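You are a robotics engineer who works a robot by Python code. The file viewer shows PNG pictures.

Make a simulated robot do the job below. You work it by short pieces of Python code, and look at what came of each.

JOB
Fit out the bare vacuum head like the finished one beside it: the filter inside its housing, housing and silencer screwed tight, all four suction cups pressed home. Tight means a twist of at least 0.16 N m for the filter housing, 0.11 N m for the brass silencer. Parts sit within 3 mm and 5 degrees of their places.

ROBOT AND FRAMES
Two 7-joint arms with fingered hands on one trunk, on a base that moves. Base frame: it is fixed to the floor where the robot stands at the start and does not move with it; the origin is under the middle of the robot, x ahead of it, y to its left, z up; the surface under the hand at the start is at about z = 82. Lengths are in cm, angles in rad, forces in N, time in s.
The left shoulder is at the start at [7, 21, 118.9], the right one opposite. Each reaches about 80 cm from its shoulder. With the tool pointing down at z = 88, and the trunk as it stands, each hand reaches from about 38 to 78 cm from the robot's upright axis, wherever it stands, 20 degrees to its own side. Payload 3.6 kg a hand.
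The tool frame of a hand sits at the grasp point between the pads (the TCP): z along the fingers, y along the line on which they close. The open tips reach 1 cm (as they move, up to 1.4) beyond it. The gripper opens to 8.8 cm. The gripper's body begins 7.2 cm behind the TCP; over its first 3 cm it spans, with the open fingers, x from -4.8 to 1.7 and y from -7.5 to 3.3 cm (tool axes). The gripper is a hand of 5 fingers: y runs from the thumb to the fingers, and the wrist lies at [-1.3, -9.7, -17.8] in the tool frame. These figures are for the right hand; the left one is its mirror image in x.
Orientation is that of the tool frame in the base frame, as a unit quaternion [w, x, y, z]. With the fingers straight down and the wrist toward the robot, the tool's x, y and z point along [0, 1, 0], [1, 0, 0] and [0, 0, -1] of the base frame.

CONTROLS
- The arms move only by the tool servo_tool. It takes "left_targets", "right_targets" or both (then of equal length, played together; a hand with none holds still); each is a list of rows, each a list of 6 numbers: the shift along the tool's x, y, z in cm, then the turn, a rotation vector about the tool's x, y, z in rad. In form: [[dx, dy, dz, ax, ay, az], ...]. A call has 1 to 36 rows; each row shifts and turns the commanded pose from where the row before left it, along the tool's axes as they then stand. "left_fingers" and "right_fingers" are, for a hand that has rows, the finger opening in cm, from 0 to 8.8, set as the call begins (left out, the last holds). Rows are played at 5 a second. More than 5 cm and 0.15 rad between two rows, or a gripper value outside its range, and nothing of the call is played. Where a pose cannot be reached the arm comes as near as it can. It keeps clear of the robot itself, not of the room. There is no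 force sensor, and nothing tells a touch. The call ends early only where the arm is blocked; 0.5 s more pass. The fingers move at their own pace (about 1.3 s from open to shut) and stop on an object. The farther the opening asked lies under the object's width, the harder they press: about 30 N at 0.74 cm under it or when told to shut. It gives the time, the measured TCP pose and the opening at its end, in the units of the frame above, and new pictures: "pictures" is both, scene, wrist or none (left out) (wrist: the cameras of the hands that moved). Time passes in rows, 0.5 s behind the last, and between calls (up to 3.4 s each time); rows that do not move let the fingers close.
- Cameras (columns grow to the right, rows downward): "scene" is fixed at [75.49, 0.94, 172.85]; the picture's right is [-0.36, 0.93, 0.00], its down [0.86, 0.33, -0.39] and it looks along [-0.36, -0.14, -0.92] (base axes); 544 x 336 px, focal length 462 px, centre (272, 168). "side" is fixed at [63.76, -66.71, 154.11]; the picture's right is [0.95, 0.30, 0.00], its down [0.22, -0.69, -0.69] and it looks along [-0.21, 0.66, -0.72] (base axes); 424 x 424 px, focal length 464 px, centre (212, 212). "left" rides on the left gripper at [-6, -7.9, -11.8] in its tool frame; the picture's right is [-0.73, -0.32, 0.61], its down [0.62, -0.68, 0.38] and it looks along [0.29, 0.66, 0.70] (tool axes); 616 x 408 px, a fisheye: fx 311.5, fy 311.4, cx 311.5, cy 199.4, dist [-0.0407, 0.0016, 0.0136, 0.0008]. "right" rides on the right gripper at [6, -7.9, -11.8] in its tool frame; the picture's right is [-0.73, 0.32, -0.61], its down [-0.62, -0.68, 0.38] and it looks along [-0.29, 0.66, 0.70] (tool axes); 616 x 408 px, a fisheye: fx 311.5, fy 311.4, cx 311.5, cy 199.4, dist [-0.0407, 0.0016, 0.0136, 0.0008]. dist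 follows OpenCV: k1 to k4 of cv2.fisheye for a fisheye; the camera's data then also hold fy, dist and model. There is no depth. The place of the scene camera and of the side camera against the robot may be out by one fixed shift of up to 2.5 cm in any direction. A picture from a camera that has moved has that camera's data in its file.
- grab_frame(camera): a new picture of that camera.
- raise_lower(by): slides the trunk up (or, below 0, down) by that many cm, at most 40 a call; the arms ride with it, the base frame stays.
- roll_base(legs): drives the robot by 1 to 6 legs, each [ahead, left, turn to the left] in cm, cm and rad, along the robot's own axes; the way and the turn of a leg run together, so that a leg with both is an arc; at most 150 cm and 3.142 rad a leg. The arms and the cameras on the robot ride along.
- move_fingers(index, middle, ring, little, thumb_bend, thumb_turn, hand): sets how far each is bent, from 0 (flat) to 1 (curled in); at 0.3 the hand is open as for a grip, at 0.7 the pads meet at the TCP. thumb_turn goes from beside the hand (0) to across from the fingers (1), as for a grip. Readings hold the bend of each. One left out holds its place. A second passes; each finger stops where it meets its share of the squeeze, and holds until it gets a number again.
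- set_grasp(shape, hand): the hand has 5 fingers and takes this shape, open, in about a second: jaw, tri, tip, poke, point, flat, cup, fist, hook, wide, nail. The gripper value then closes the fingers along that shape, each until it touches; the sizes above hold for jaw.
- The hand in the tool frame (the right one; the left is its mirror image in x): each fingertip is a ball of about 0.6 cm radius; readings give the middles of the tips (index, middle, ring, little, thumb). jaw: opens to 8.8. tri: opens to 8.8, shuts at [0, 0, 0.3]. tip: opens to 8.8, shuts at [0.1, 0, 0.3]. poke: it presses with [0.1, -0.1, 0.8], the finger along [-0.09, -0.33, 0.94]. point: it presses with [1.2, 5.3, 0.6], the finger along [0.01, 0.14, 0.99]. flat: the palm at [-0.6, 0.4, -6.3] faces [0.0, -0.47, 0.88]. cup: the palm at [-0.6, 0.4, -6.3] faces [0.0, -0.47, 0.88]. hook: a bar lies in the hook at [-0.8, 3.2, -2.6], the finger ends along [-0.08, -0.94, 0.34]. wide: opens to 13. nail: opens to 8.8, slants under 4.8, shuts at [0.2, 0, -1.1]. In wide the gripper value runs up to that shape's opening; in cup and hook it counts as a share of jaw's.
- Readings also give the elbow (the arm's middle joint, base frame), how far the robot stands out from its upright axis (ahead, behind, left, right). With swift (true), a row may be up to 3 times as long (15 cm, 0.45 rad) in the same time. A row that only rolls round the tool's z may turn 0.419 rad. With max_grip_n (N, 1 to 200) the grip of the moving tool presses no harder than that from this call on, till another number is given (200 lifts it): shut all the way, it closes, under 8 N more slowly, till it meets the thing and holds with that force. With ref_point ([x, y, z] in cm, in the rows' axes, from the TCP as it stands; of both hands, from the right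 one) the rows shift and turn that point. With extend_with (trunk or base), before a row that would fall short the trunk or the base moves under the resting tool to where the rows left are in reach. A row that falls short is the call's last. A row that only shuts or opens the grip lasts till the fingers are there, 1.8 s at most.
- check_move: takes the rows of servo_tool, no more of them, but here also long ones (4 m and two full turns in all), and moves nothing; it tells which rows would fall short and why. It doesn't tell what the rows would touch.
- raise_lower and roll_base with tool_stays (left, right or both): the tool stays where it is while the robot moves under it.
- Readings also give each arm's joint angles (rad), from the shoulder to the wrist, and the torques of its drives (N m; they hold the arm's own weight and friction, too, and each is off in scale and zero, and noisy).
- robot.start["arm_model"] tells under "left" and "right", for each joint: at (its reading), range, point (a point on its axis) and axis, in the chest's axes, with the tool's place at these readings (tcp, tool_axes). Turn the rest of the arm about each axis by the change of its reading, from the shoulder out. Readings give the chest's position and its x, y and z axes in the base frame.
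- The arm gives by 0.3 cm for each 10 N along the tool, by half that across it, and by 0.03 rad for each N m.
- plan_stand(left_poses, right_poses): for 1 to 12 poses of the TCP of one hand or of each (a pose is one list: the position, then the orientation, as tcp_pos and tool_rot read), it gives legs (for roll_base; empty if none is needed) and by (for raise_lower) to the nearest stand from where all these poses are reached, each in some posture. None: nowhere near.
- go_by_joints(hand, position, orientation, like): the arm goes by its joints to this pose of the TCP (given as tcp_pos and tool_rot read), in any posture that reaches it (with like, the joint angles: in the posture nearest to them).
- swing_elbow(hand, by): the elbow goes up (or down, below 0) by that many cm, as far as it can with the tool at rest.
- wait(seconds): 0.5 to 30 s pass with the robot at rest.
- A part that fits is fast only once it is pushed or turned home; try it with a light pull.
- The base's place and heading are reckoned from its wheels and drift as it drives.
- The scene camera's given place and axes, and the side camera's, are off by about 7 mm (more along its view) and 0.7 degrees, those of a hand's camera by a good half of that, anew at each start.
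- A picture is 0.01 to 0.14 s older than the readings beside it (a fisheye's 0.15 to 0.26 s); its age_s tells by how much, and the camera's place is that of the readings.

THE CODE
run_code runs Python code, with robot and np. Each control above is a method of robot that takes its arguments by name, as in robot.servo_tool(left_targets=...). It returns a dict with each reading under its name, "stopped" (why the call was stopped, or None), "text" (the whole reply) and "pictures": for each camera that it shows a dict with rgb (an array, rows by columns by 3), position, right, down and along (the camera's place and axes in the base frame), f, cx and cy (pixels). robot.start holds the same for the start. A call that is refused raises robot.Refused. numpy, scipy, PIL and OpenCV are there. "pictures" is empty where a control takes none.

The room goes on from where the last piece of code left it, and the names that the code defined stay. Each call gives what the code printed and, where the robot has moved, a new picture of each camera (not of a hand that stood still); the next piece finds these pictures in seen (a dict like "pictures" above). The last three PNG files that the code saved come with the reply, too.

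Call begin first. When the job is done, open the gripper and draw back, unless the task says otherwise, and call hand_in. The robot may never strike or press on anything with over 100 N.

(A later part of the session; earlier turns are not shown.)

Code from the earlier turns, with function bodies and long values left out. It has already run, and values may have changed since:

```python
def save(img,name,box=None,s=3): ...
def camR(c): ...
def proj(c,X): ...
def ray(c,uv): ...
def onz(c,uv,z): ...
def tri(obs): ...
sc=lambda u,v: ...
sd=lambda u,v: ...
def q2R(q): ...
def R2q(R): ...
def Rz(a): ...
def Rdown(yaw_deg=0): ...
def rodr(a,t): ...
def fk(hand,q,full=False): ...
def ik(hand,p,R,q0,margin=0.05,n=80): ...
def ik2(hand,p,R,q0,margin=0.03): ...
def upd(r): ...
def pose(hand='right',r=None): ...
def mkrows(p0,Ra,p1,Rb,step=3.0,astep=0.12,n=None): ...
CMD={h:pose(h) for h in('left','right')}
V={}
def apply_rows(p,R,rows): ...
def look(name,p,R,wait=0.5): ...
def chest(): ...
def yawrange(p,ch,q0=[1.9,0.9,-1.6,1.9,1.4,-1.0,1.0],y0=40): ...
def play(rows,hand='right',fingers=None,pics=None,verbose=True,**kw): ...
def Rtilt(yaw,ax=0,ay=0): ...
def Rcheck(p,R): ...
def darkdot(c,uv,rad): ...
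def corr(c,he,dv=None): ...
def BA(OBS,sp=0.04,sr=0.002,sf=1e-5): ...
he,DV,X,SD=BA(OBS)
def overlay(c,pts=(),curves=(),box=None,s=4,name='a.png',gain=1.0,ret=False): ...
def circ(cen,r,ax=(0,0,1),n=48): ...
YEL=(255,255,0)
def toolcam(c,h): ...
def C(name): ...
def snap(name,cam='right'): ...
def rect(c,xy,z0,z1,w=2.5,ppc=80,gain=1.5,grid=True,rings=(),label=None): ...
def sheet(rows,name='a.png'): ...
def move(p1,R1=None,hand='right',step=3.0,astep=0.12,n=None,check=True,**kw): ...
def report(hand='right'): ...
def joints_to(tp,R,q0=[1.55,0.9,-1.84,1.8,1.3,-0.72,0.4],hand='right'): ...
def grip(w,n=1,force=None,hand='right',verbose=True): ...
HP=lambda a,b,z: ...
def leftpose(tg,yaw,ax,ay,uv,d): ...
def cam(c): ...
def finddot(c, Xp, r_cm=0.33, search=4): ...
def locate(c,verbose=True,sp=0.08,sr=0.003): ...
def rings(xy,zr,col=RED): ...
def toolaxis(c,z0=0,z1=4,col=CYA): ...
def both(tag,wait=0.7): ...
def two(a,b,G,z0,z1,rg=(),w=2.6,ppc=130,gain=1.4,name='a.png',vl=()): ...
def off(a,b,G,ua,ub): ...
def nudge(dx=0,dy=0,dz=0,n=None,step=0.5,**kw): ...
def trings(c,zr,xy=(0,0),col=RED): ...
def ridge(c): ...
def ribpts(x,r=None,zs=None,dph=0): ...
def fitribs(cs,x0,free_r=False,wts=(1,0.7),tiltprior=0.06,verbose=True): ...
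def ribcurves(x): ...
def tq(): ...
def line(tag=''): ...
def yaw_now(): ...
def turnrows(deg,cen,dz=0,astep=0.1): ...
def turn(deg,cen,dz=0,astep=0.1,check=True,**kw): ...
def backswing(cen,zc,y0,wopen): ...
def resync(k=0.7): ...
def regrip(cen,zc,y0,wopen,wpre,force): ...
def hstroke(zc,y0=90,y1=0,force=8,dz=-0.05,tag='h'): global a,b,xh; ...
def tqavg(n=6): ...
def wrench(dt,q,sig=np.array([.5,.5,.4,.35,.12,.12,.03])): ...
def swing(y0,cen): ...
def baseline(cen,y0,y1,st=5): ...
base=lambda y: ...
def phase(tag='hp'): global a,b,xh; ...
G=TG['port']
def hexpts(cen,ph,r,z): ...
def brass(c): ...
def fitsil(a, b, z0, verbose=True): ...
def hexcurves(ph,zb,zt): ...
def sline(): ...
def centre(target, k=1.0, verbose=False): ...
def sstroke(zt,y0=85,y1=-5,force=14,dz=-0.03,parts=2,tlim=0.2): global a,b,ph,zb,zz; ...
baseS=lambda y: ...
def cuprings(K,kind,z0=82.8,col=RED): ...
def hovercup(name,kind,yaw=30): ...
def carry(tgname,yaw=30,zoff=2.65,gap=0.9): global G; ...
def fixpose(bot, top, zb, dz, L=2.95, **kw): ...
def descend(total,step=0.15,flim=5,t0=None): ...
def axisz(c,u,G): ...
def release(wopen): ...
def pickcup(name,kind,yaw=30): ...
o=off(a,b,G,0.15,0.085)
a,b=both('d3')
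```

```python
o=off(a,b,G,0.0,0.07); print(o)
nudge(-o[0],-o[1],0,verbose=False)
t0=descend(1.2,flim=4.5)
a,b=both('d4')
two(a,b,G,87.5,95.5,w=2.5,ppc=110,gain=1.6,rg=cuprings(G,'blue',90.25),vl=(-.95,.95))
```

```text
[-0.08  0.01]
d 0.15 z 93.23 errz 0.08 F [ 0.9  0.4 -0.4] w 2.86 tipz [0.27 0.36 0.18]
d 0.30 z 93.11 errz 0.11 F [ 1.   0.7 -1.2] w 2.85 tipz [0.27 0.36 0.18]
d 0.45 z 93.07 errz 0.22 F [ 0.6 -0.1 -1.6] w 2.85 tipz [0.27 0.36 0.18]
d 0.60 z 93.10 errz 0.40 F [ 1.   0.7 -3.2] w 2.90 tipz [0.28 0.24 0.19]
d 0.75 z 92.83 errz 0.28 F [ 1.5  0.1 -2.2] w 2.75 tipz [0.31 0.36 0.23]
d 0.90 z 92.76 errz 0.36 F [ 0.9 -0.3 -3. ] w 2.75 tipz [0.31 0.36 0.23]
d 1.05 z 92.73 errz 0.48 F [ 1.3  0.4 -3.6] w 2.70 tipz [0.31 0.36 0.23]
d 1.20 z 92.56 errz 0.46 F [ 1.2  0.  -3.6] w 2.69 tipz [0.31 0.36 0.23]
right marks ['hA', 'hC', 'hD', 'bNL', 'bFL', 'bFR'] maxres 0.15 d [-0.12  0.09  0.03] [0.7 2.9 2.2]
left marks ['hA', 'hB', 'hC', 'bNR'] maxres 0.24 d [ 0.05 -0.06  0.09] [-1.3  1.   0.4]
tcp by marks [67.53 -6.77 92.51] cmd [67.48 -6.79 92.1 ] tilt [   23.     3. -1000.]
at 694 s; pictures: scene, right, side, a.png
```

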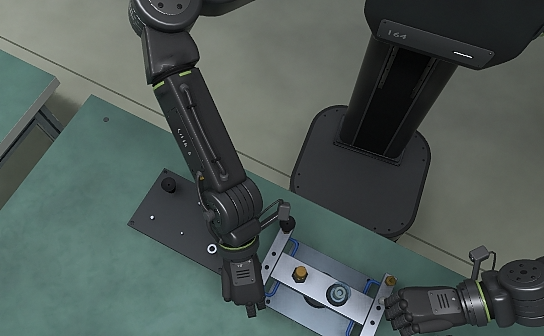

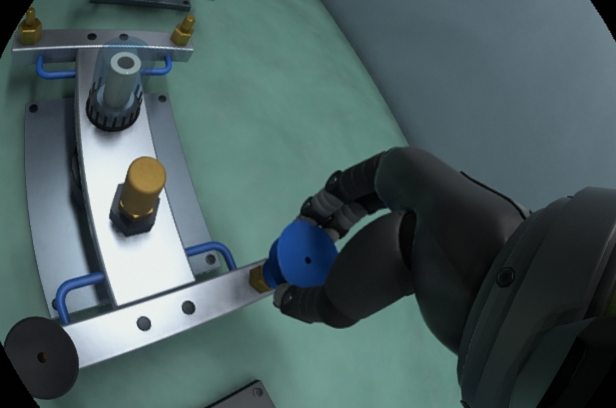

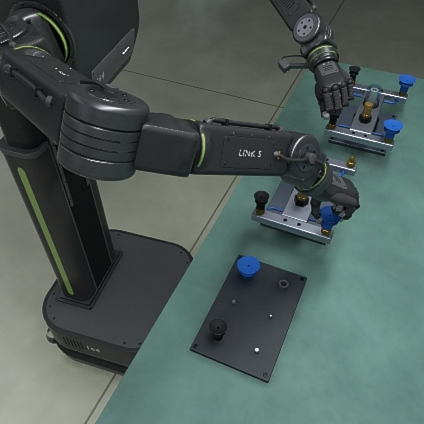

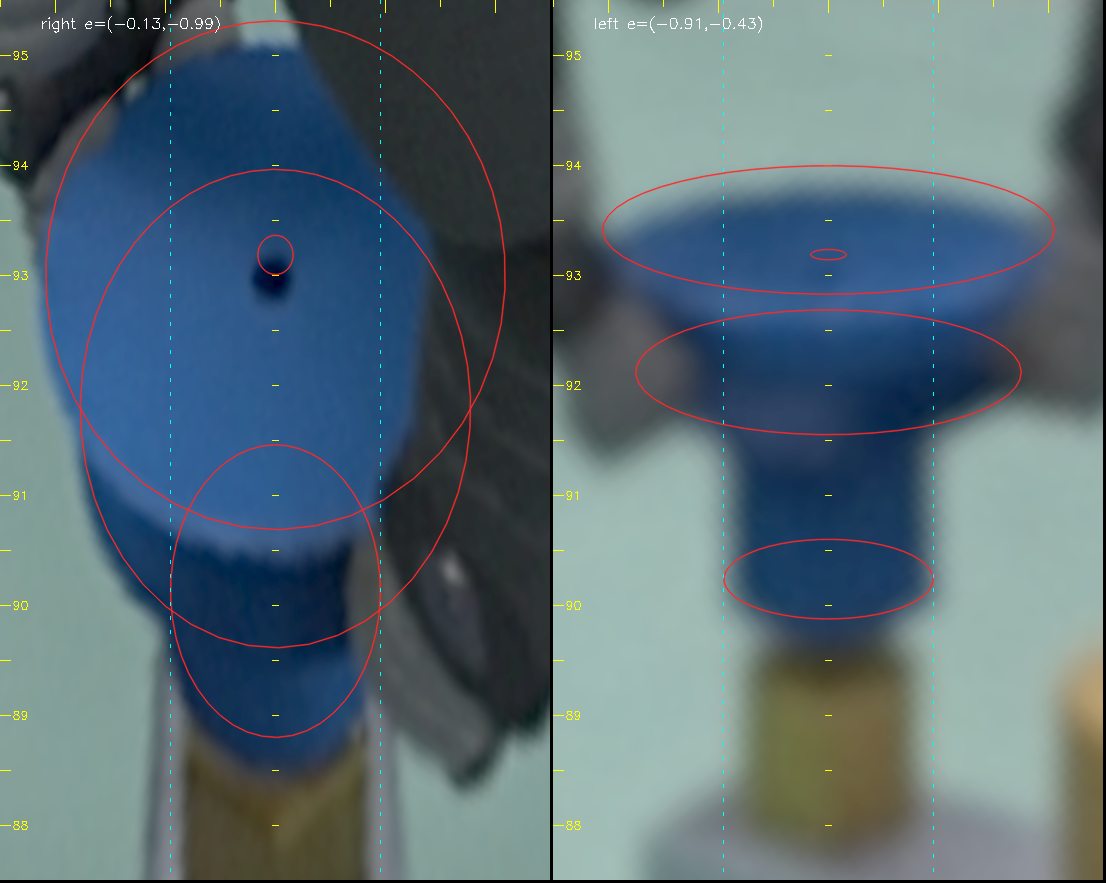

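```python
grip(0,force=18)
t0=descend(2.0,step=0.2,flim=19,t0=t0)
a,b=both('d5',0.5); u=darkdot(a,proj(a,[G[0],G[1],92.3]),6); print('dimple under load',axisz(a,u,G))
two(a,b,G,87.5,95,w=2.5,ppc=110,gain=1.6,rg=cuprings(G,'blue',89.35),vl=(-.95,.95))
```

```text
w 0 -> 2.69 bend [0.6, 0.61, 1.0, 1.0, 0.55, 1.0] tips [[0.7, 1.75, 0.32], [-0.8, 1.76, 0.26], [-2.07, -0.43, -5.42], [-3.11, -0.52, -5.85], [-0.03, -2.08, 0.19]]
d 0.20 z 92.41 errz 0.51 F [ 1.5 -0.1 -6.3] w 2.64 tipz [0.32 0.26 0.19]
d 0.40 z 92.20 errz 0.50 F [ 2.8  1.2 -8.4] w 2.64 tipz [0.32 0.26 0.19]
d 0.60 z 92.25 errz 0.75 F [  3.8   2.1 -10.8] w 2.64 tipz [0.32 0.26 0.19]
d 0.80 z 91.97 errz 0.67 F [ 3.4  0.8 -7.7] w 2.64 tipz [0.32 0.26 0.19]
d 1.00 z 91.95 errz 0.85 F [  3.6   2.1 -11.2] w 2.64 tipz [0.32 0.13 0.19]
d 1.20 z 91.93 errz 1.03 F [  2.8   0.8 -11.6] w 2.64 tipz [0.32 0.13 0.19]
d 1.40 z 91.81 errz 1.11 F [  4.6   1.9 -15.5] w 2.70 tipz [0.32 0.24 0.19]
d 1.60 z 91.78 errz 1.28 F [  5.    2.2 -18.8] w 2.74 tipz [0.15 0.24 0.21]
d 1.80 z 91.77 errz 1.47 F [  3.8   2.8 -21.8] w 2.76 tipz [0.24 0.24 0.18]
right marks ['hA', 'hB', 'hC', 'hD', 'bNL', 'bFL', 'bFR'] maxres 0.28 d [-0.1  -0.01  0.04] [-0.4  4.   1.8]
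left marks ['hA', 'hB', 'hC', 'bNR'] maxres 0.21 d [ 0.03 -0.04  0.05] [-0.4  0.7 -0.3]
tcp by marks [67.53 -6.63 91.74] cmd [67.48 -6.79 90.3 ] tilt [   30.     5. -1000.]
dimple under load (np.float64(92.29418369650676), array(0.01))
at 701 s; pictures: scene, right, side, a.png
```

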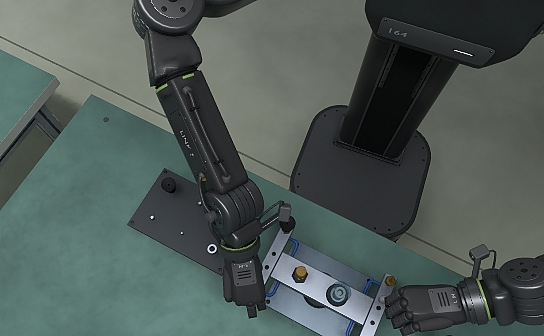

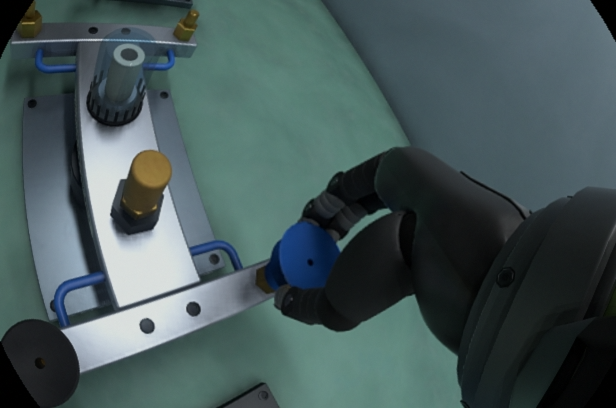

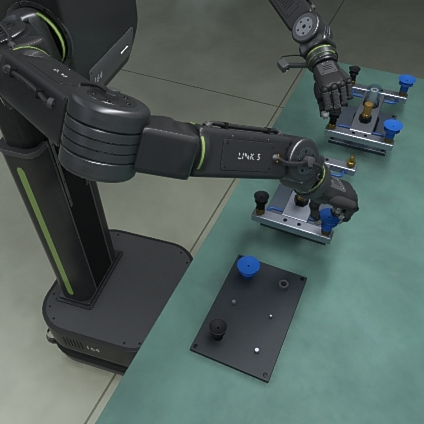

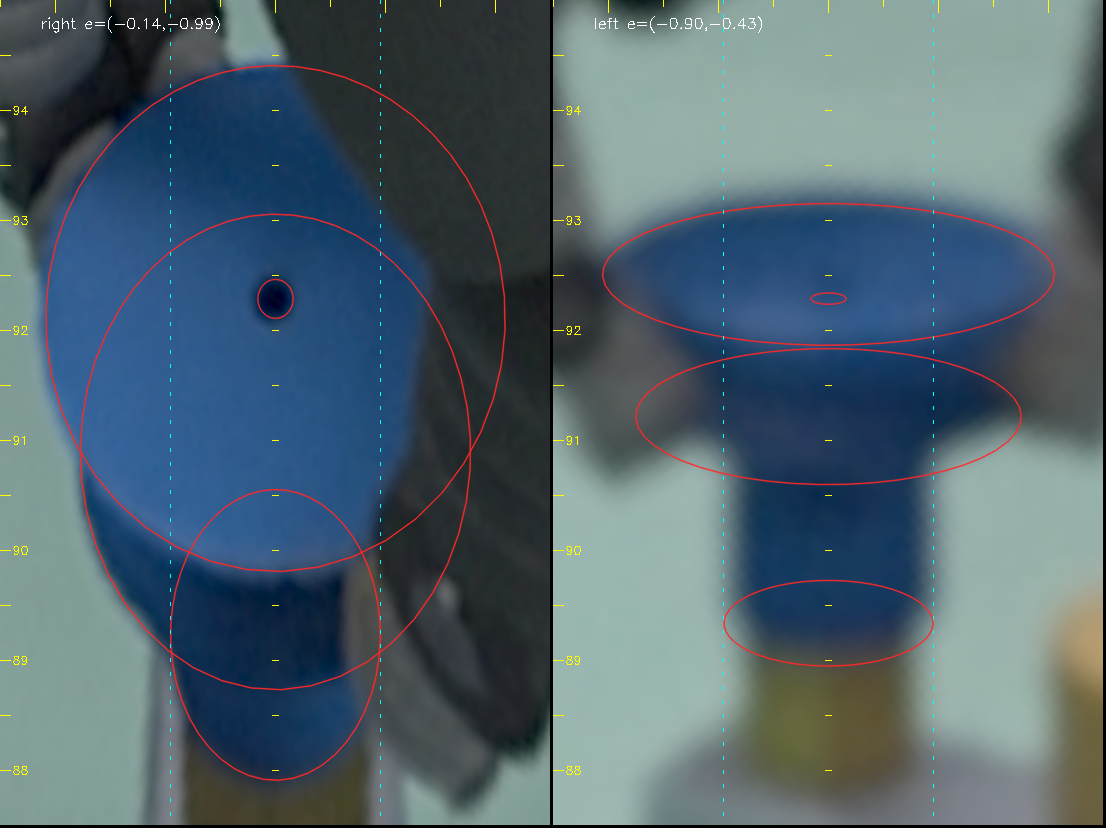

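```python
def release(wopen):
    e=pose()[0][2]-CMD['right'][0][2]
    nudge(0,0,max(0,e-0.35),step=0.25,verbose=False); line('unloaded')
    grip(wopen,verbose=False); nudge(0,0,3.0,step=0.8,verbose=False); resync()
    move([G[0],G[1],95.5],Rdown(30),verbose=False)
release(5.8)
a,b=both('d6'); u=darkdot(a,proj(a,[G[0],G[1],92.3]),6); print('dimple',axisz(a,u,G))
move(CMD['left'][0]+[0,0,1.5],hand='left'); move(CMD['left'][0]+[2,18.5,0],hand='left'); move(CMD['left'][0]+[0,0,-1.5],hand='left')
pickcup('blueA','blue')
carry('n4',gap=0.7)
a,b=both('e1')
sheet([[overlay(V[k],box=(235,185,375,325),s=3,gain=1.5,ret=True) for k in('k1','k2','k3','e1R')]],'b.png')
two(a,b,G,88,96.5,w=2.6,ppc=120,gain=1.6,rg=cuprings(G,'blue',91.25)+[(90.55,.4,YEL)],vl=(-.95,.95))
```

```text
unloaded zc=91.41 err=[-0.05  0.12  0.38] rerr=[ 5. -3.  2.] w=2.72 tq=[ 6.45 -1.22  2.94 -0.05 -0.14 -0.1   0.06] tipz=[0.24 0.24 0.18]
right marks ['hA', 'hB', 'hC', 'hD', 'bNL', 'bFL', 'bFR'] maxres 0.24 d [ 0.01  0.12 -0.04] [0.3 2.5 0.9]
left marks ['hA', 'hB', 'hC', 'bNR'] maxres 0.24 d [-0.01 -0.14  0.1 ] [-0.8  2.1 -1.8]
tcp by marks [67.4  -6.74 95.53] cmd [67.4  -6.79 95.5 ] tilt [   -4.     1. -1000.]
dimple (np.float64(92.30239178036382), array(0.01))
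t=707.7 p=[64.54 14.35 99.8 ] err=[-0.37  0.07 -0.08] rerr=[-5. -1. -1.] w=0.0 q=[ 1.5   0.85 -1.73  1.75  2.15 -0.22 -0.98]
t=709.7 p=[66.45 32.94 99.97] err=[-0.46  0.16  0.09] rerr=[-9. -0. -2.] w=0.0 q=[ 1.2   1.1  -1.31  1.46  2.52 -0.74 -1.55]
t=710.4 p=[66.49 32.88 98.47] err=[-0.42  0.1   0.09] rerr=[-5.  0. -1.] w=0.0 q=[ 1.16  1.09 -1.29  1.44  2.54 -0.74 -1.58]
t=715.3 p=[ 54.97 -16.77  87.8 ] err=[-0.05  0.17 -0.  ] rerr=[-1.  3. -7.] w=5.63 q=[ 1.7   1.2  -2.16  2.02  1.01 -0.55  0.61]
cup seen at [ 54.93 -16.87  85.72] tcp [ 54.93 -16.73  87.81]
[-0.02 -0.18 -2.08]
t=716.7 p=[ 54.93 -16.86  85.53] err=[-0.07  0.26  0.08] rerr=[-1.  3. -7.] w=5.63 q=[ 1.62  1.18 -2.15  1.99  0.93 -0.5   0.65]
w 0 -> 2.83 bend [0.57, 0.58, 0.97, 0.98, 0.57, 1.0] tips [[0.76, 1.96, 0.27], [-0.71, 2.05, 0.26], [-1.99, -0.66, -4.86], [-2.97, -0.71, -5.32], [-0.01, -2.14, 0.18]]
 zc=85.45 err=[-0.05  0.26  0.06] rerr=[-1.  3. -7.] w=2.77 tq=[ 5.97 -0.3   5.02  0.71 -0.1   0.26  0.11] tipz=[0.25 0.35 0.18]
lifted zc=87.45 err=[0.   0.08 0.  ] rerr=[-1.  3. -7.] w=2.76 tq=[ 6.42 -0.71  5.36  0.89 -0.08  0.32  0.03] tipz=[0.33 0.35 0.2 ]
t=728.8 p=[69.91 14.1  93.93] err=[0.06 0.03 0.03] rerr=[-1.  3. -7.] w=2.7 q=[ 1.64  0.15 -1.91  1.21  1.31 -0.76  0.75]
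right marks ['hA', 'hB', 'bFL'] maxres 0.14 d [-0.01 -0.11  0.04] [-2.1  0.6 -0.7]
left marks ['hA', 'hB', 'bNL', 'bFL'] maxres 0.21 d [-0.04 -0.01  0.06] [-0.7  3.8  0.7]
tcp by marks [69.88 14.16 93.8 ] cmd [69.85 14.07 93.9 ] tilt [   -3.    -3. -1000.]
at 729 s; pictures: scene, right, left, side, b.png, a.png
```

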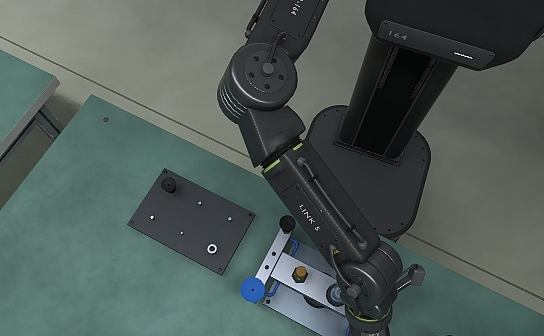

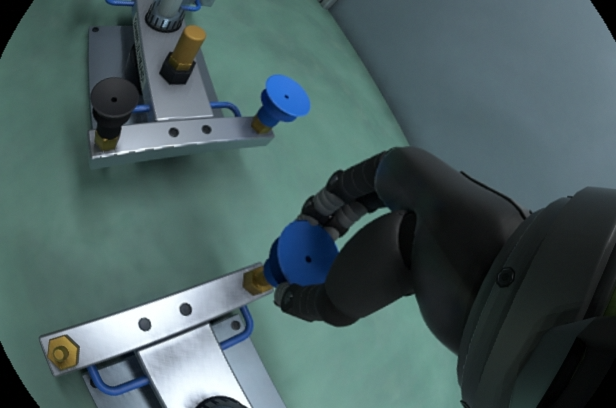

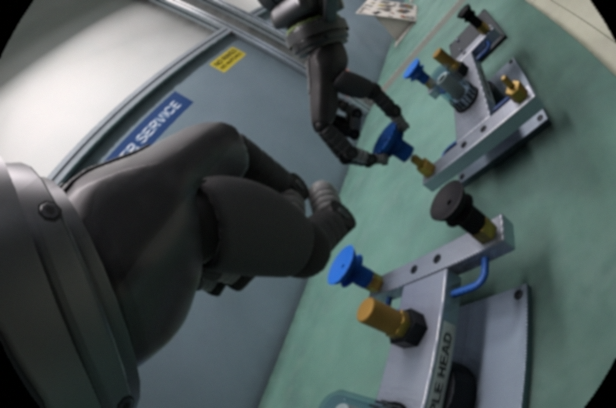

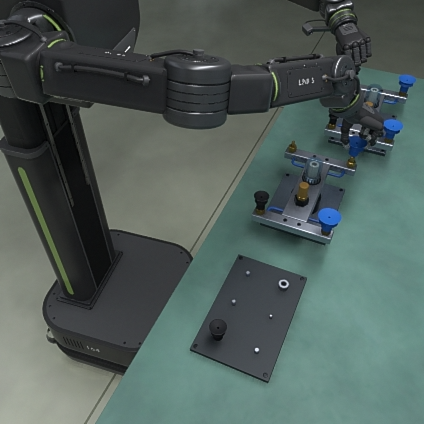

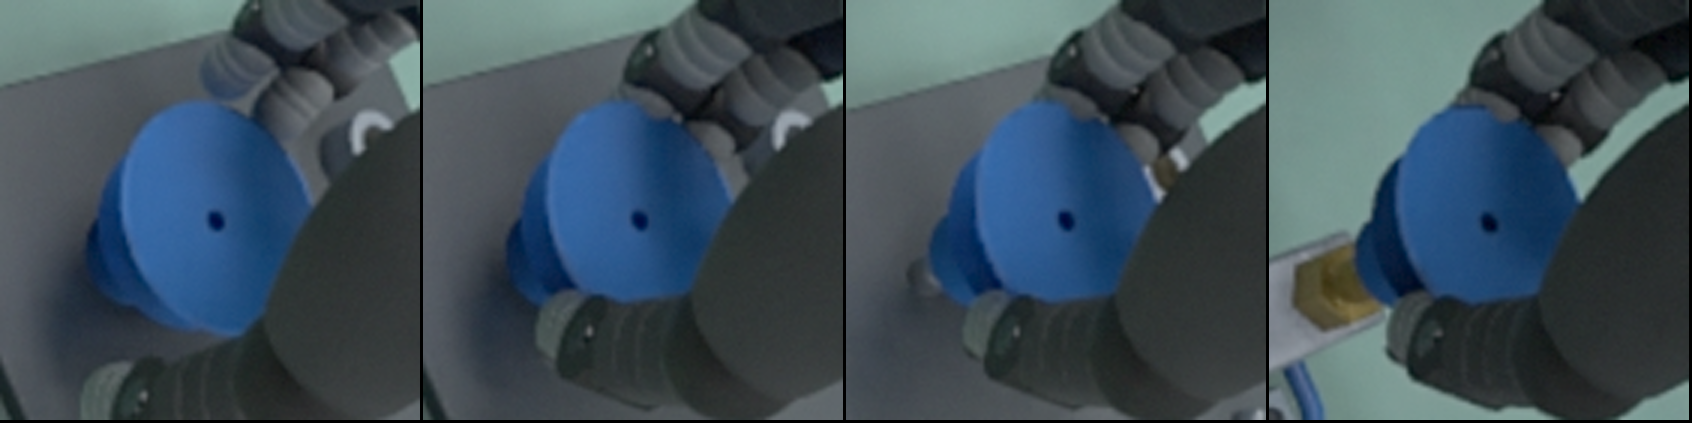

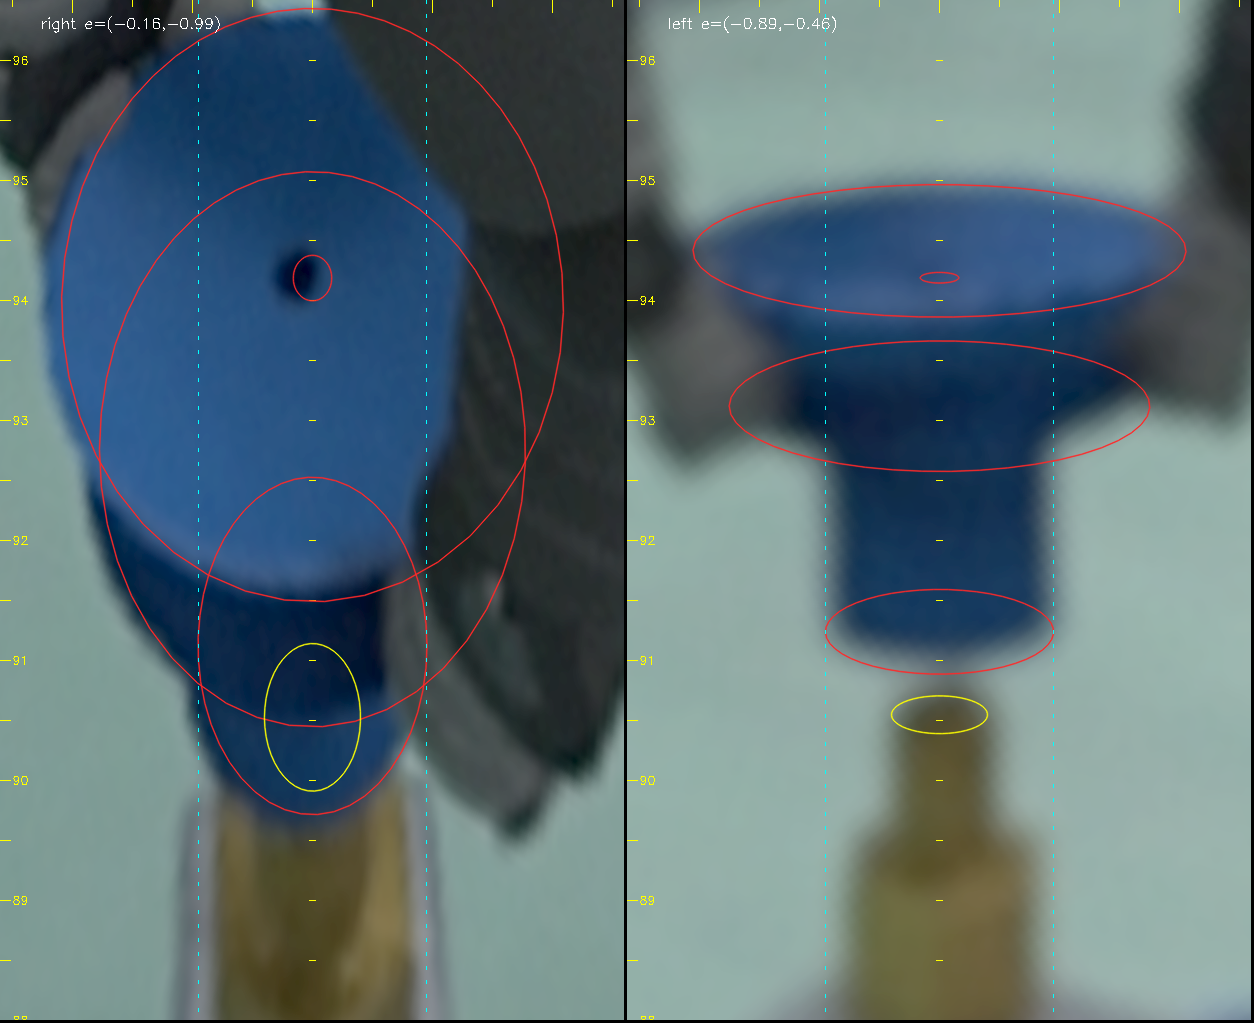

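```python
o=off(a,b,G,-0.07,-0.01); print(o)
nudge(-o[0],-o[1],-0.4,verbose=False,n=3)
a,b=both('e2')
two(a,b,G,88,96,w=2.5,ppc=110,gain=1.6,rg=cuprings(G,'blue',90.85),vl=(-.95,.95))
```

```text
[-0.03  0.08]
right marks ['hA', 'hB', 'bFL'] maxres 0.12 d [ 0.05 -0.05 -0.  ] [-1.   0.6 -0.9]
left marks ['hA', 'hB', 'bNL', 'bFL'] maxres 0.22 d [-0.04 -0.01  0.06] [-0.8  3.9  0.9]
tcp by marks [69.84 14.03 93.5 ] cmd [69.88 13.99 93.5 ] tilt [   -3.    -1. -1000.]
at 731 s; pictures: scene, right, side, a.png
```

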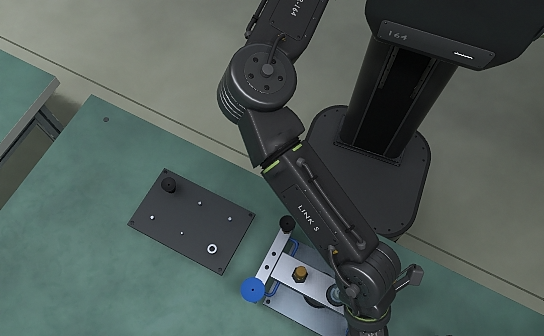

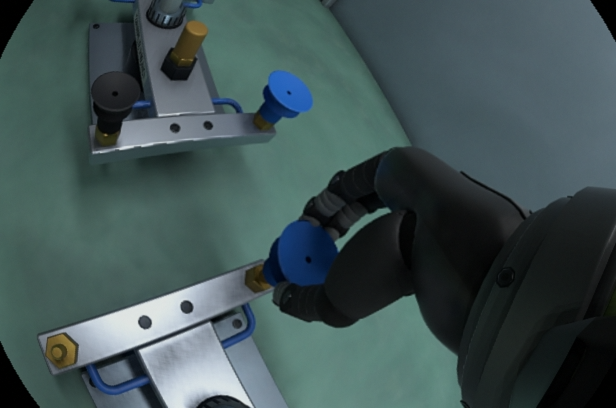

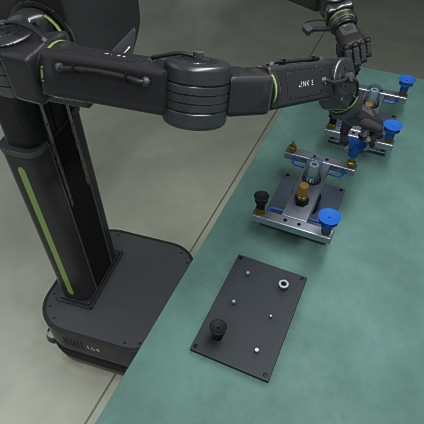

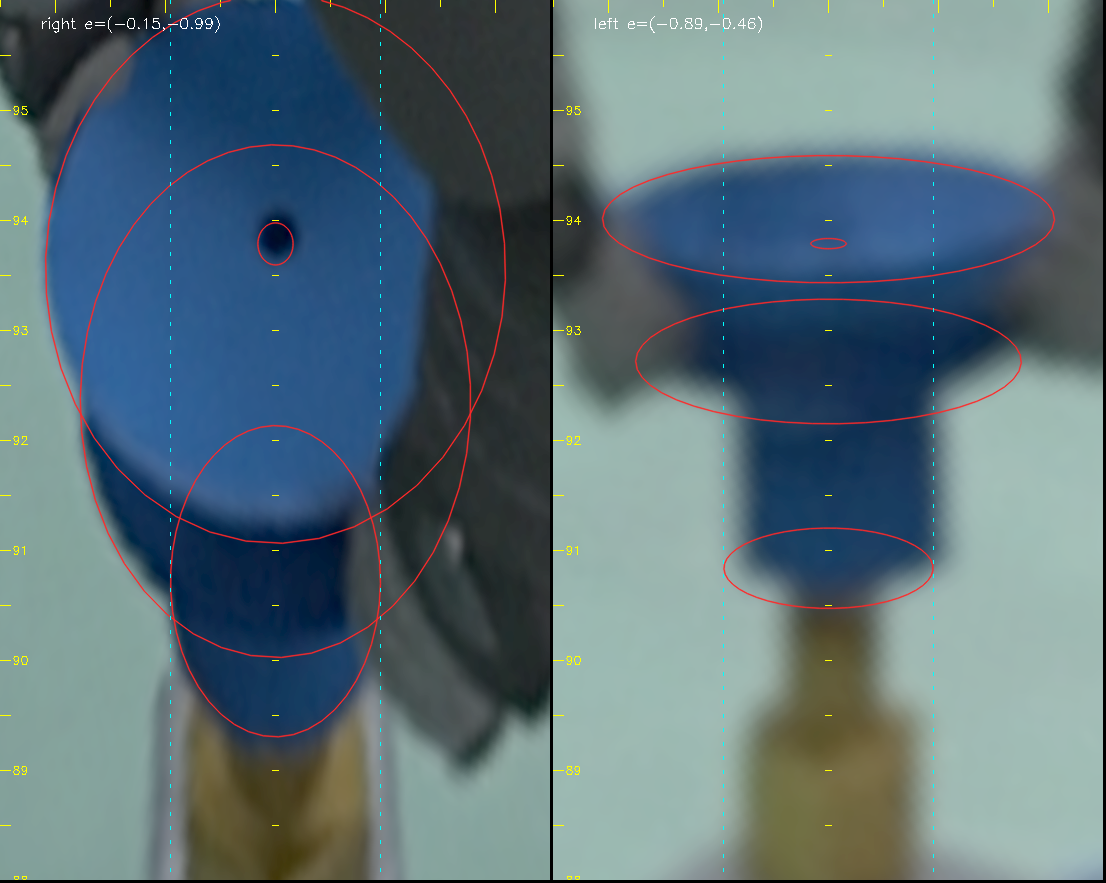

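```python
o=off(a,b,G,0.01,0.10); print(o)
nudge(-o[0],-o[1],0,verbose=False)
t0=descend(1.2,flim=4.5)
a,b=both('e3')
two(a,b,G,87.5,95.5,w=2.5,ppc=100,gain=1.6,rg=cuprings(G,'blue',90.1),vl=(-.95,.95))
```

```text
[-0.12  0.01]
d 0.15 z 93.31 errz -0.04 F [ 0.8  0.7 -0.9] w 2.77 tipz [0.3  0.35 0.22]
d 0.30 z 93.29 errz 0.09 F [ 0.7  0.8 -0.9] w 2.64 tipz [0.26 0.37 0.3 ]
d 0.45 z 93.16 errz 0.11 F [ 0.2  0.1 -2. ] w 2.64 tipz [0.26 0.37 0.24]
d 0.60 z 93.12 errz 0.22 F [ 1.7  1.3 -3.5] w 2.72 tipz [0.26 0.3  0.18]
d 0.75 z 92.78 errz 0.03 F [ 2.3  1.2 -2.7] w 2.73 tipz [0.26 0.3  0.18]
d 0.90 z 92.81 errz 0.21 F [ 2.8  1.1 -4.2] w 2.73 tipz [0.26 0.3  0.18]
d 1.05 z 92.77 errz 0.32 F [ 3.   1.1 -4.7] w 2.73 tipz [0.26 0.3  0.18]
right marks ['hA', 'hB', 'bFL'] maxres 0.17 d [-0.17 -0.06 -0.05] [-1.1  2.  -1.5]
left marks ['hA', 'hB', 'bNL', 'bFL'] maxres 0.3 d [-0.04 -0.01  0.06] [-0.4  3.6  1.3]
tcp by marks [70.02 13.98 92.7 ] cmd [70.   13.99 92.45] tilt [   -4.    -0. -1000.]
at 738 s; pictures: scene, right, side, a.png
```

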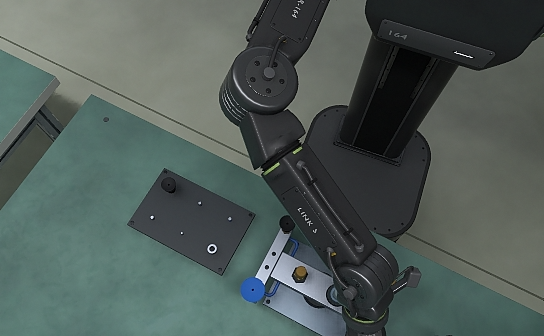

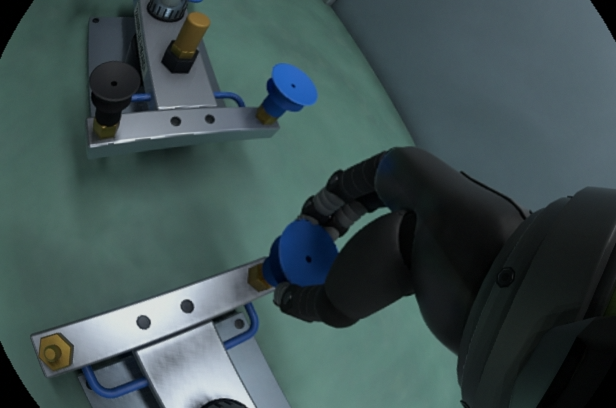

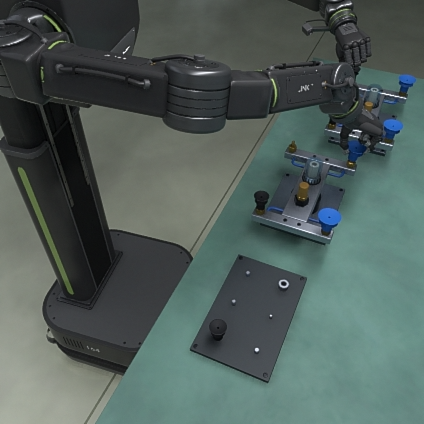

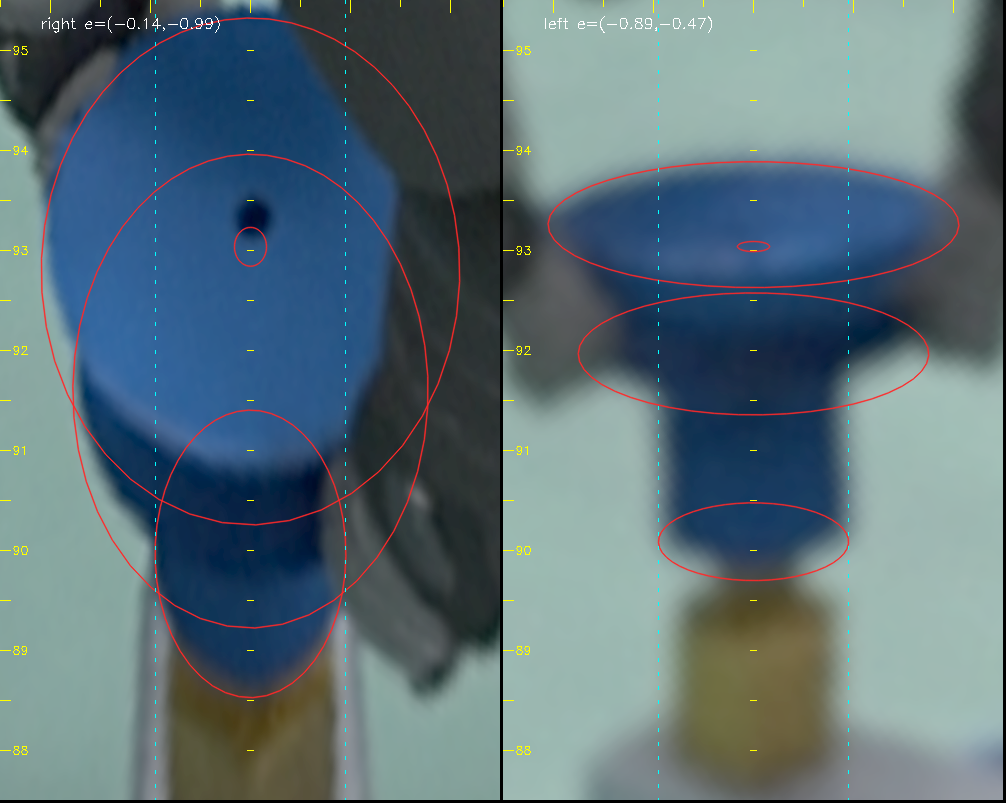

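```python
nudge(-0.15,0,0,verbose=False)
grip(0,force=18,verbose=False)
t0=descend(2.4,step=0.2,flim=19,t0=t0)
a,b=both('e4',0.5); u=darkdot(a,proj(a,[G[0],G[1],92.3]),6); print('dimple under load',axisz(a,u,G))
two(a,b,G,87.5,95,w=2.5,ppc=100,gain=1.6,rg=cuprings(G,'blue',89.35),vl=(-.95,.95))
```

```text
d 0.20 z 92.50 errz 0.25 F [ 0.7 -0.  -4. ] w 2.74 tipz [0.3  0.32 0.28]
d 0.40 z 92.30 errz 0.25 F [-0.5 -0.7 -6.6] w 2.75 tipz [0.3  0.22 0.3 ]
d 0.60 z 92.25 errz 0.40 F [ 0.8  0.1 -9.2] w 2.72 tipz [0.3  0.22 0.16]
d 0.80 z 92.23 errz 0.58 F [  0.6   0.2 -11.5] w 2.76 tipz [0.3  0.22 0.16]
d 1.00 z 91.96 errz 0.51 F [ 0.3  1.  -8.9] w 2.76 tipz [0.3  0.22 0.16]
d 1.20 z 91.94 errz 0.69 F [  0.3   0.2 -11.1] w 2.76 tipz [0.3  0.22 0.16]
d 1.40 z 91.92 errz 0.87 F [  0.1   0.1 -12.5] w 2.73 tipz [0.3  0.22 0.16]
d 1.60 z 91.83 errz 0.98 F [  2.1   0.2 -16.3] w 2.80 tipz [0.3  0.17 0.16]
d 1.80 z 91.80 errz 1.15 F [  2.5  -0.  -17.7] w 2.81 tipz [0.3  0.17 0.06]
d 2.00 z 91.71 errz 1.26 F [  2.5  -0.6 -20.5] w 2.83 tipz [0.3  0.27 0.06]
right marks ['hA', 'hB', 'bFL'] maxres 0.18 d [-0.16  0.01 -0.05] [-0.7  2.2 -2.4]
left marks ['hA', 'hB', 'bNL', 'bFL'] maxres 0.2 d [-0.08 -0.07  0.02] [-1.5  4.  -0.4]
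tcp by marks [69.86 14.08 91.74] cmd [69.85 13.99 90.45] tilt [    6.     7. -1000.]
dimple under load (np.float64(92.35306899781983), array(0.02))
at 746 s; pictures: scene, right, side, a.png
```

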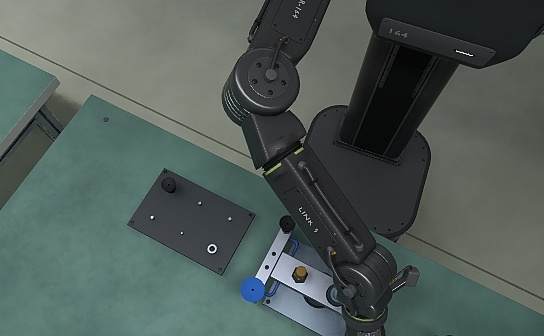

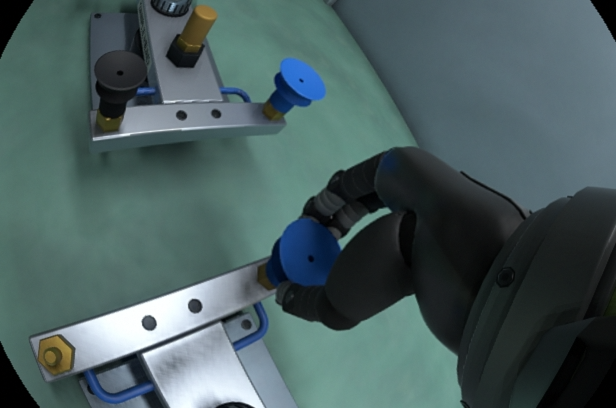

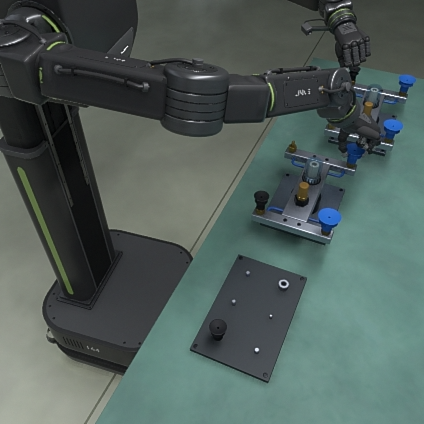

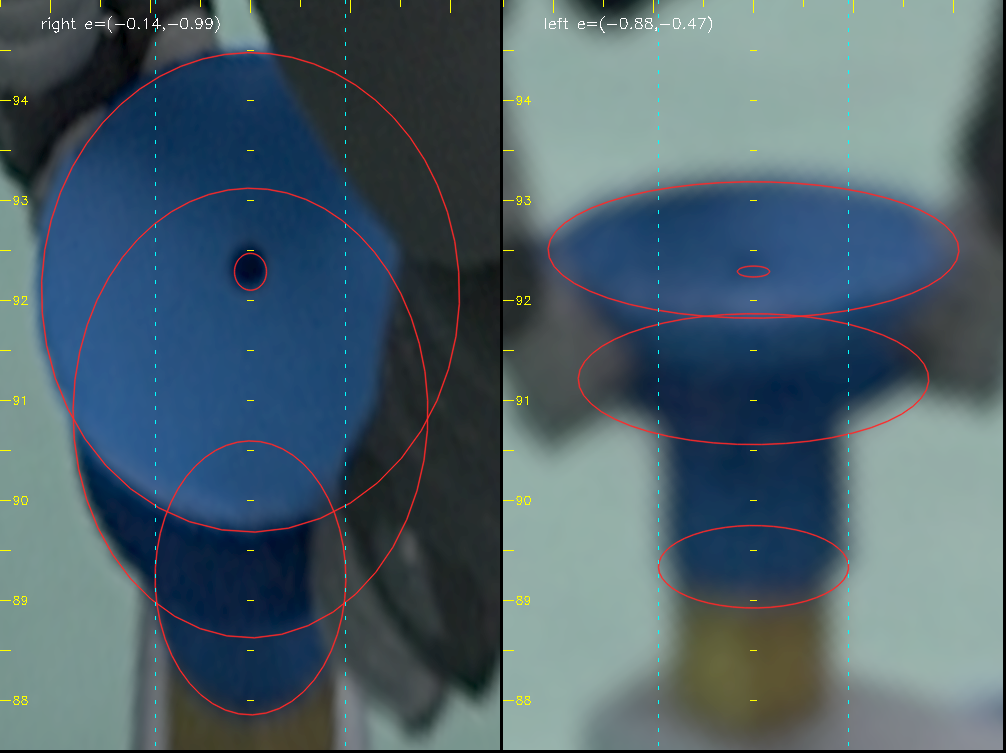

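```python
release(5.8)
a,b=both('e6'); u=darkdot(a,proj(a,[G[0],G[1],92.3]),6); print('dimple',axisz(a,u,G))
pickcup('blackB','black')
carry('n3',gap=0.7)
a,b=both('g1')
sheet([[overlay(V[k],box=(235,185,375,325),s=3,gain=2,ret=True) for k in('k1','k2','k3','g1R')]],'b.png')
two(a,b,G,88,96.5,w=2.3,ppc=120,gain=2.1,rg=cuprings(G,'black',91.25)+[(90.55,.3,YEL)],vl=(-.8,.8))
```

```text
unloaded zc=91.36 err=[-0.04  0.13  0.43] rerr=[ 2. -1. -6.] w=2.84 tq=[ 7.36  0.23  2.12 -0.18 -0.16 -0.24  0.07] tipz=[0.3  0.21 0.06]
right marks ['hA', 'hB', 'bFL'] maxres 0.15 d [-0.03 -0.04 -0.03] [-1.   1.5 -0.9]
left marks ['hA', 'hB', 'bNL', 'bFL'] maxres 0.14 d [-0.08 -0.06  0.03] [-1.2  2.8 -0.8]
tcp by marks [69.96 14.   95.51] cmd [69.85 14.07 95.5 ] tilt [    4.     1. -1000.]
dimple (np.float64(92.3710281642116), array(0.01))
t=759.5 p=[ 53.74 -31.05  87.88] err=[ 0.36 -0.22  0.08] rerr=[ 2. -4.  3.] w=4.4 q=[ 1.59  1.48 -2.01  1.8   1.7  -0.53 -0.34]
cup seen at [ 53.14 -30.77  85.74] tcp [ 53.58 -30.96  87.76]
[-0.45  0.19 -2.08]
t=761.0 p=[ 53.35 -30.8   85.39] err=[ 0.42 -0.16 -0.04] rerr=[ 2. -4.  3.] w=4.4 q=[ 1.54  1.46 -2.04  1.78  1.69 -0.45 -0.35]
w 0 -> 1.67 bend [0.63, 0.62, 0.97, 0.98, 0.61, 1.0] tips [[0.75, 1.26, 0.5], [-0.69, 1.4, 0.38], [-2.15, -0.63, -4.89], [-3.06, -0.64, -5.37], [-0.05, -1.57, 0.16]]
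 zc=85.43 err=[ 0.46 -0.16 -0.04] rerr=[ 3. -6.  3.] w=1.62 tq=[4.08 0.22 4.84 0.79 0.06 0.19 0.08] tipz=[0.5  0.38 0.16]
lifted zc=87.43 err=[ 0.18 -0.14  0.07] rerr=[ 1. -5.  2.] w=1.73 tq=[ 4.13 -0.54  5.69  0.68  0.08  0.33  0.09] tipz=[0.27 0.26 0.15]
t=774.1 p=[56.79 15.3  93.76] err=[ 0.05 -0.31 -0.14] rerr=[ 0. -7.  2.] w=1.58 q=[ 1.54  0.3  -1.78  1.8   0.87 -1.06  1.21]
right marks ['bNL'] maxres 0.06 d [-0.06  0.03 -0.03] [ 0.6  0.9 -0.2]
left marks ['hA', 'hB', 'bNL', 'bFL'] maxres 0.19 d [-0.07 -0.07  0.02] [-1.1  2.9 -1.2]
tcp by marks [56.81 15.34 93.85] cmd [56.74 15.61 93.9 ] tilt [    4.     1. -1000.]
at 775 s; pictures: scene, right, side, b.png, a.png
```

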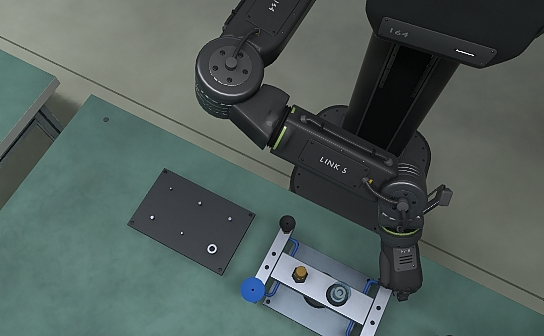

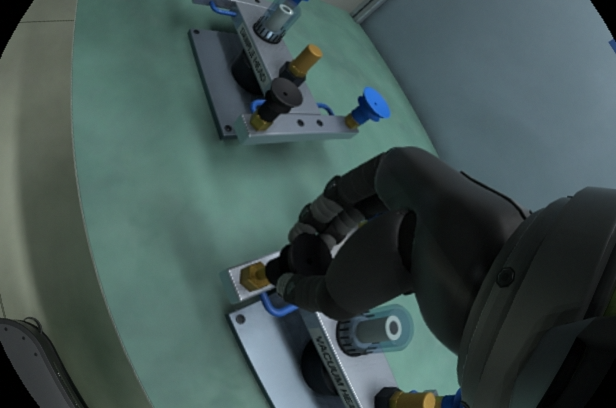

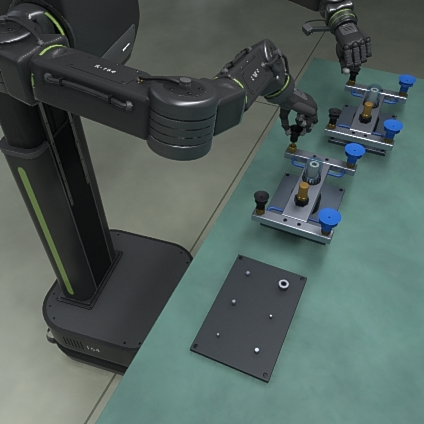

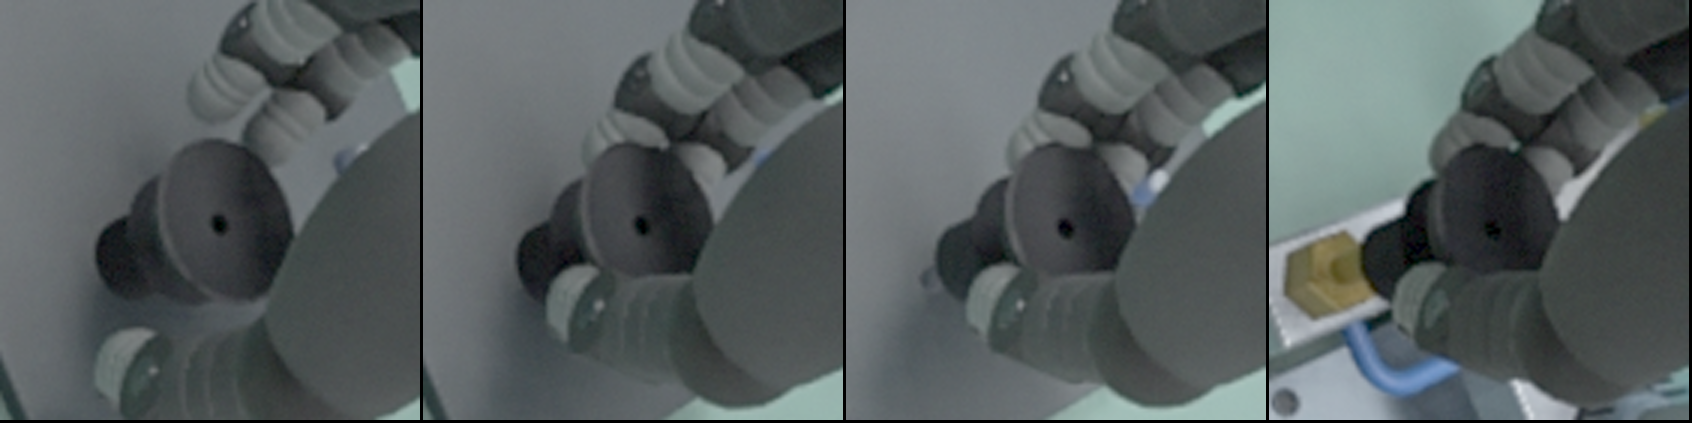

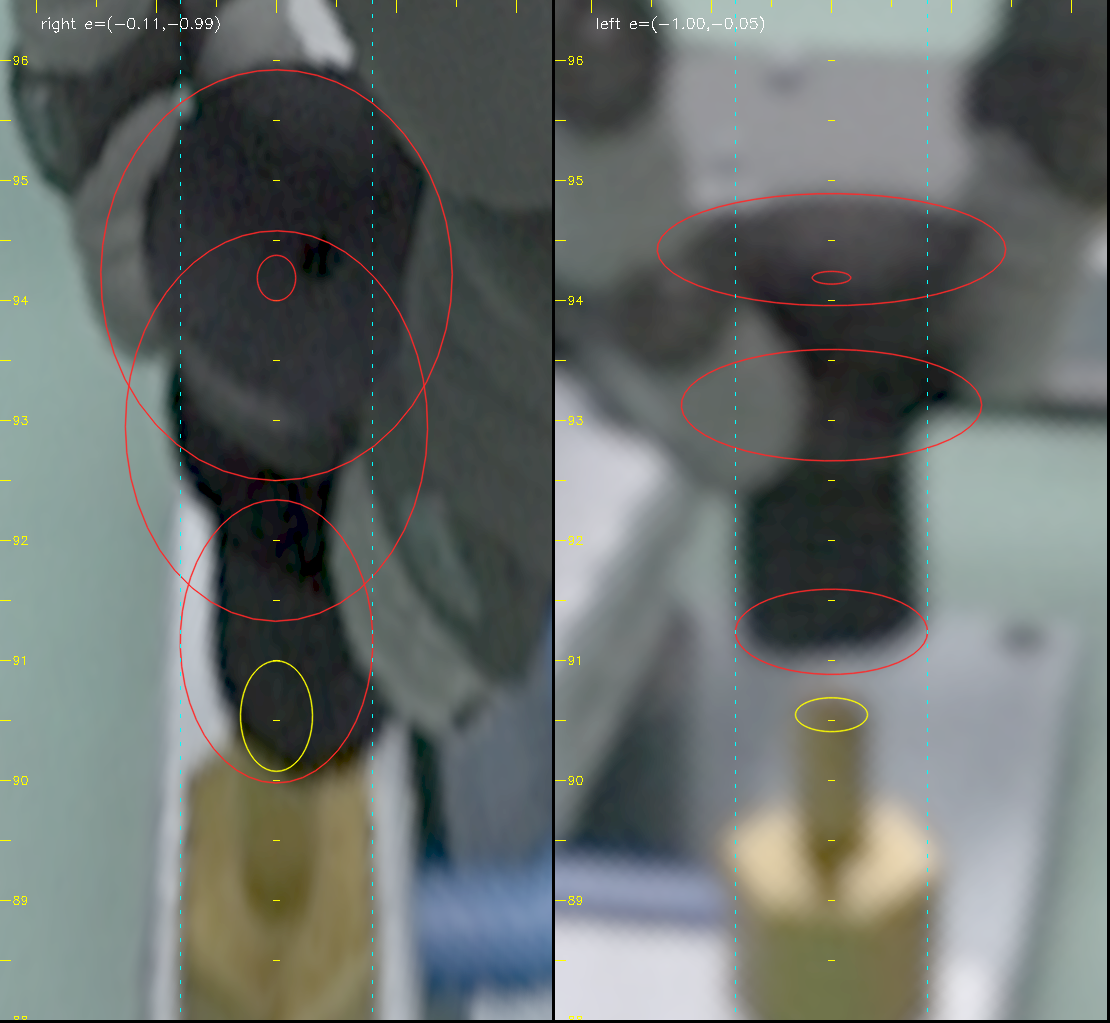

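```python
fixpose(off(a,b,G,0.27,0.0),off(a,b,G,0.34,-0.07),91.3,-0.4)
a,b=both('g2')
two(a,b,G,88,96,w=2.2,ppc=120,gain=2.1,rg=cuprings(G,'black',90.88),vl=(-.8,.8))
```

```text
tilt fix deg [-1.53 -1.44  0.  ] shift [-0.01  0.27]
right marks ['bNL'] maxres 0.05 d [-0.09 -0.03 -0.03] [-0.2  1.2 -0.3]
left marks ['hA', 'hB', 'bNL', 'bFL'] maxres 0.17 d [-0.07 -0.06  0.02] [-1.2  2.8 -1.2]
tcp by marks [56.72 15.8  93.4 ] cmd [56.66 15.95 93.5 ] tilt [  25.  -28. -999.]
at 777 s; pictures: scene, right, side, a.png
```

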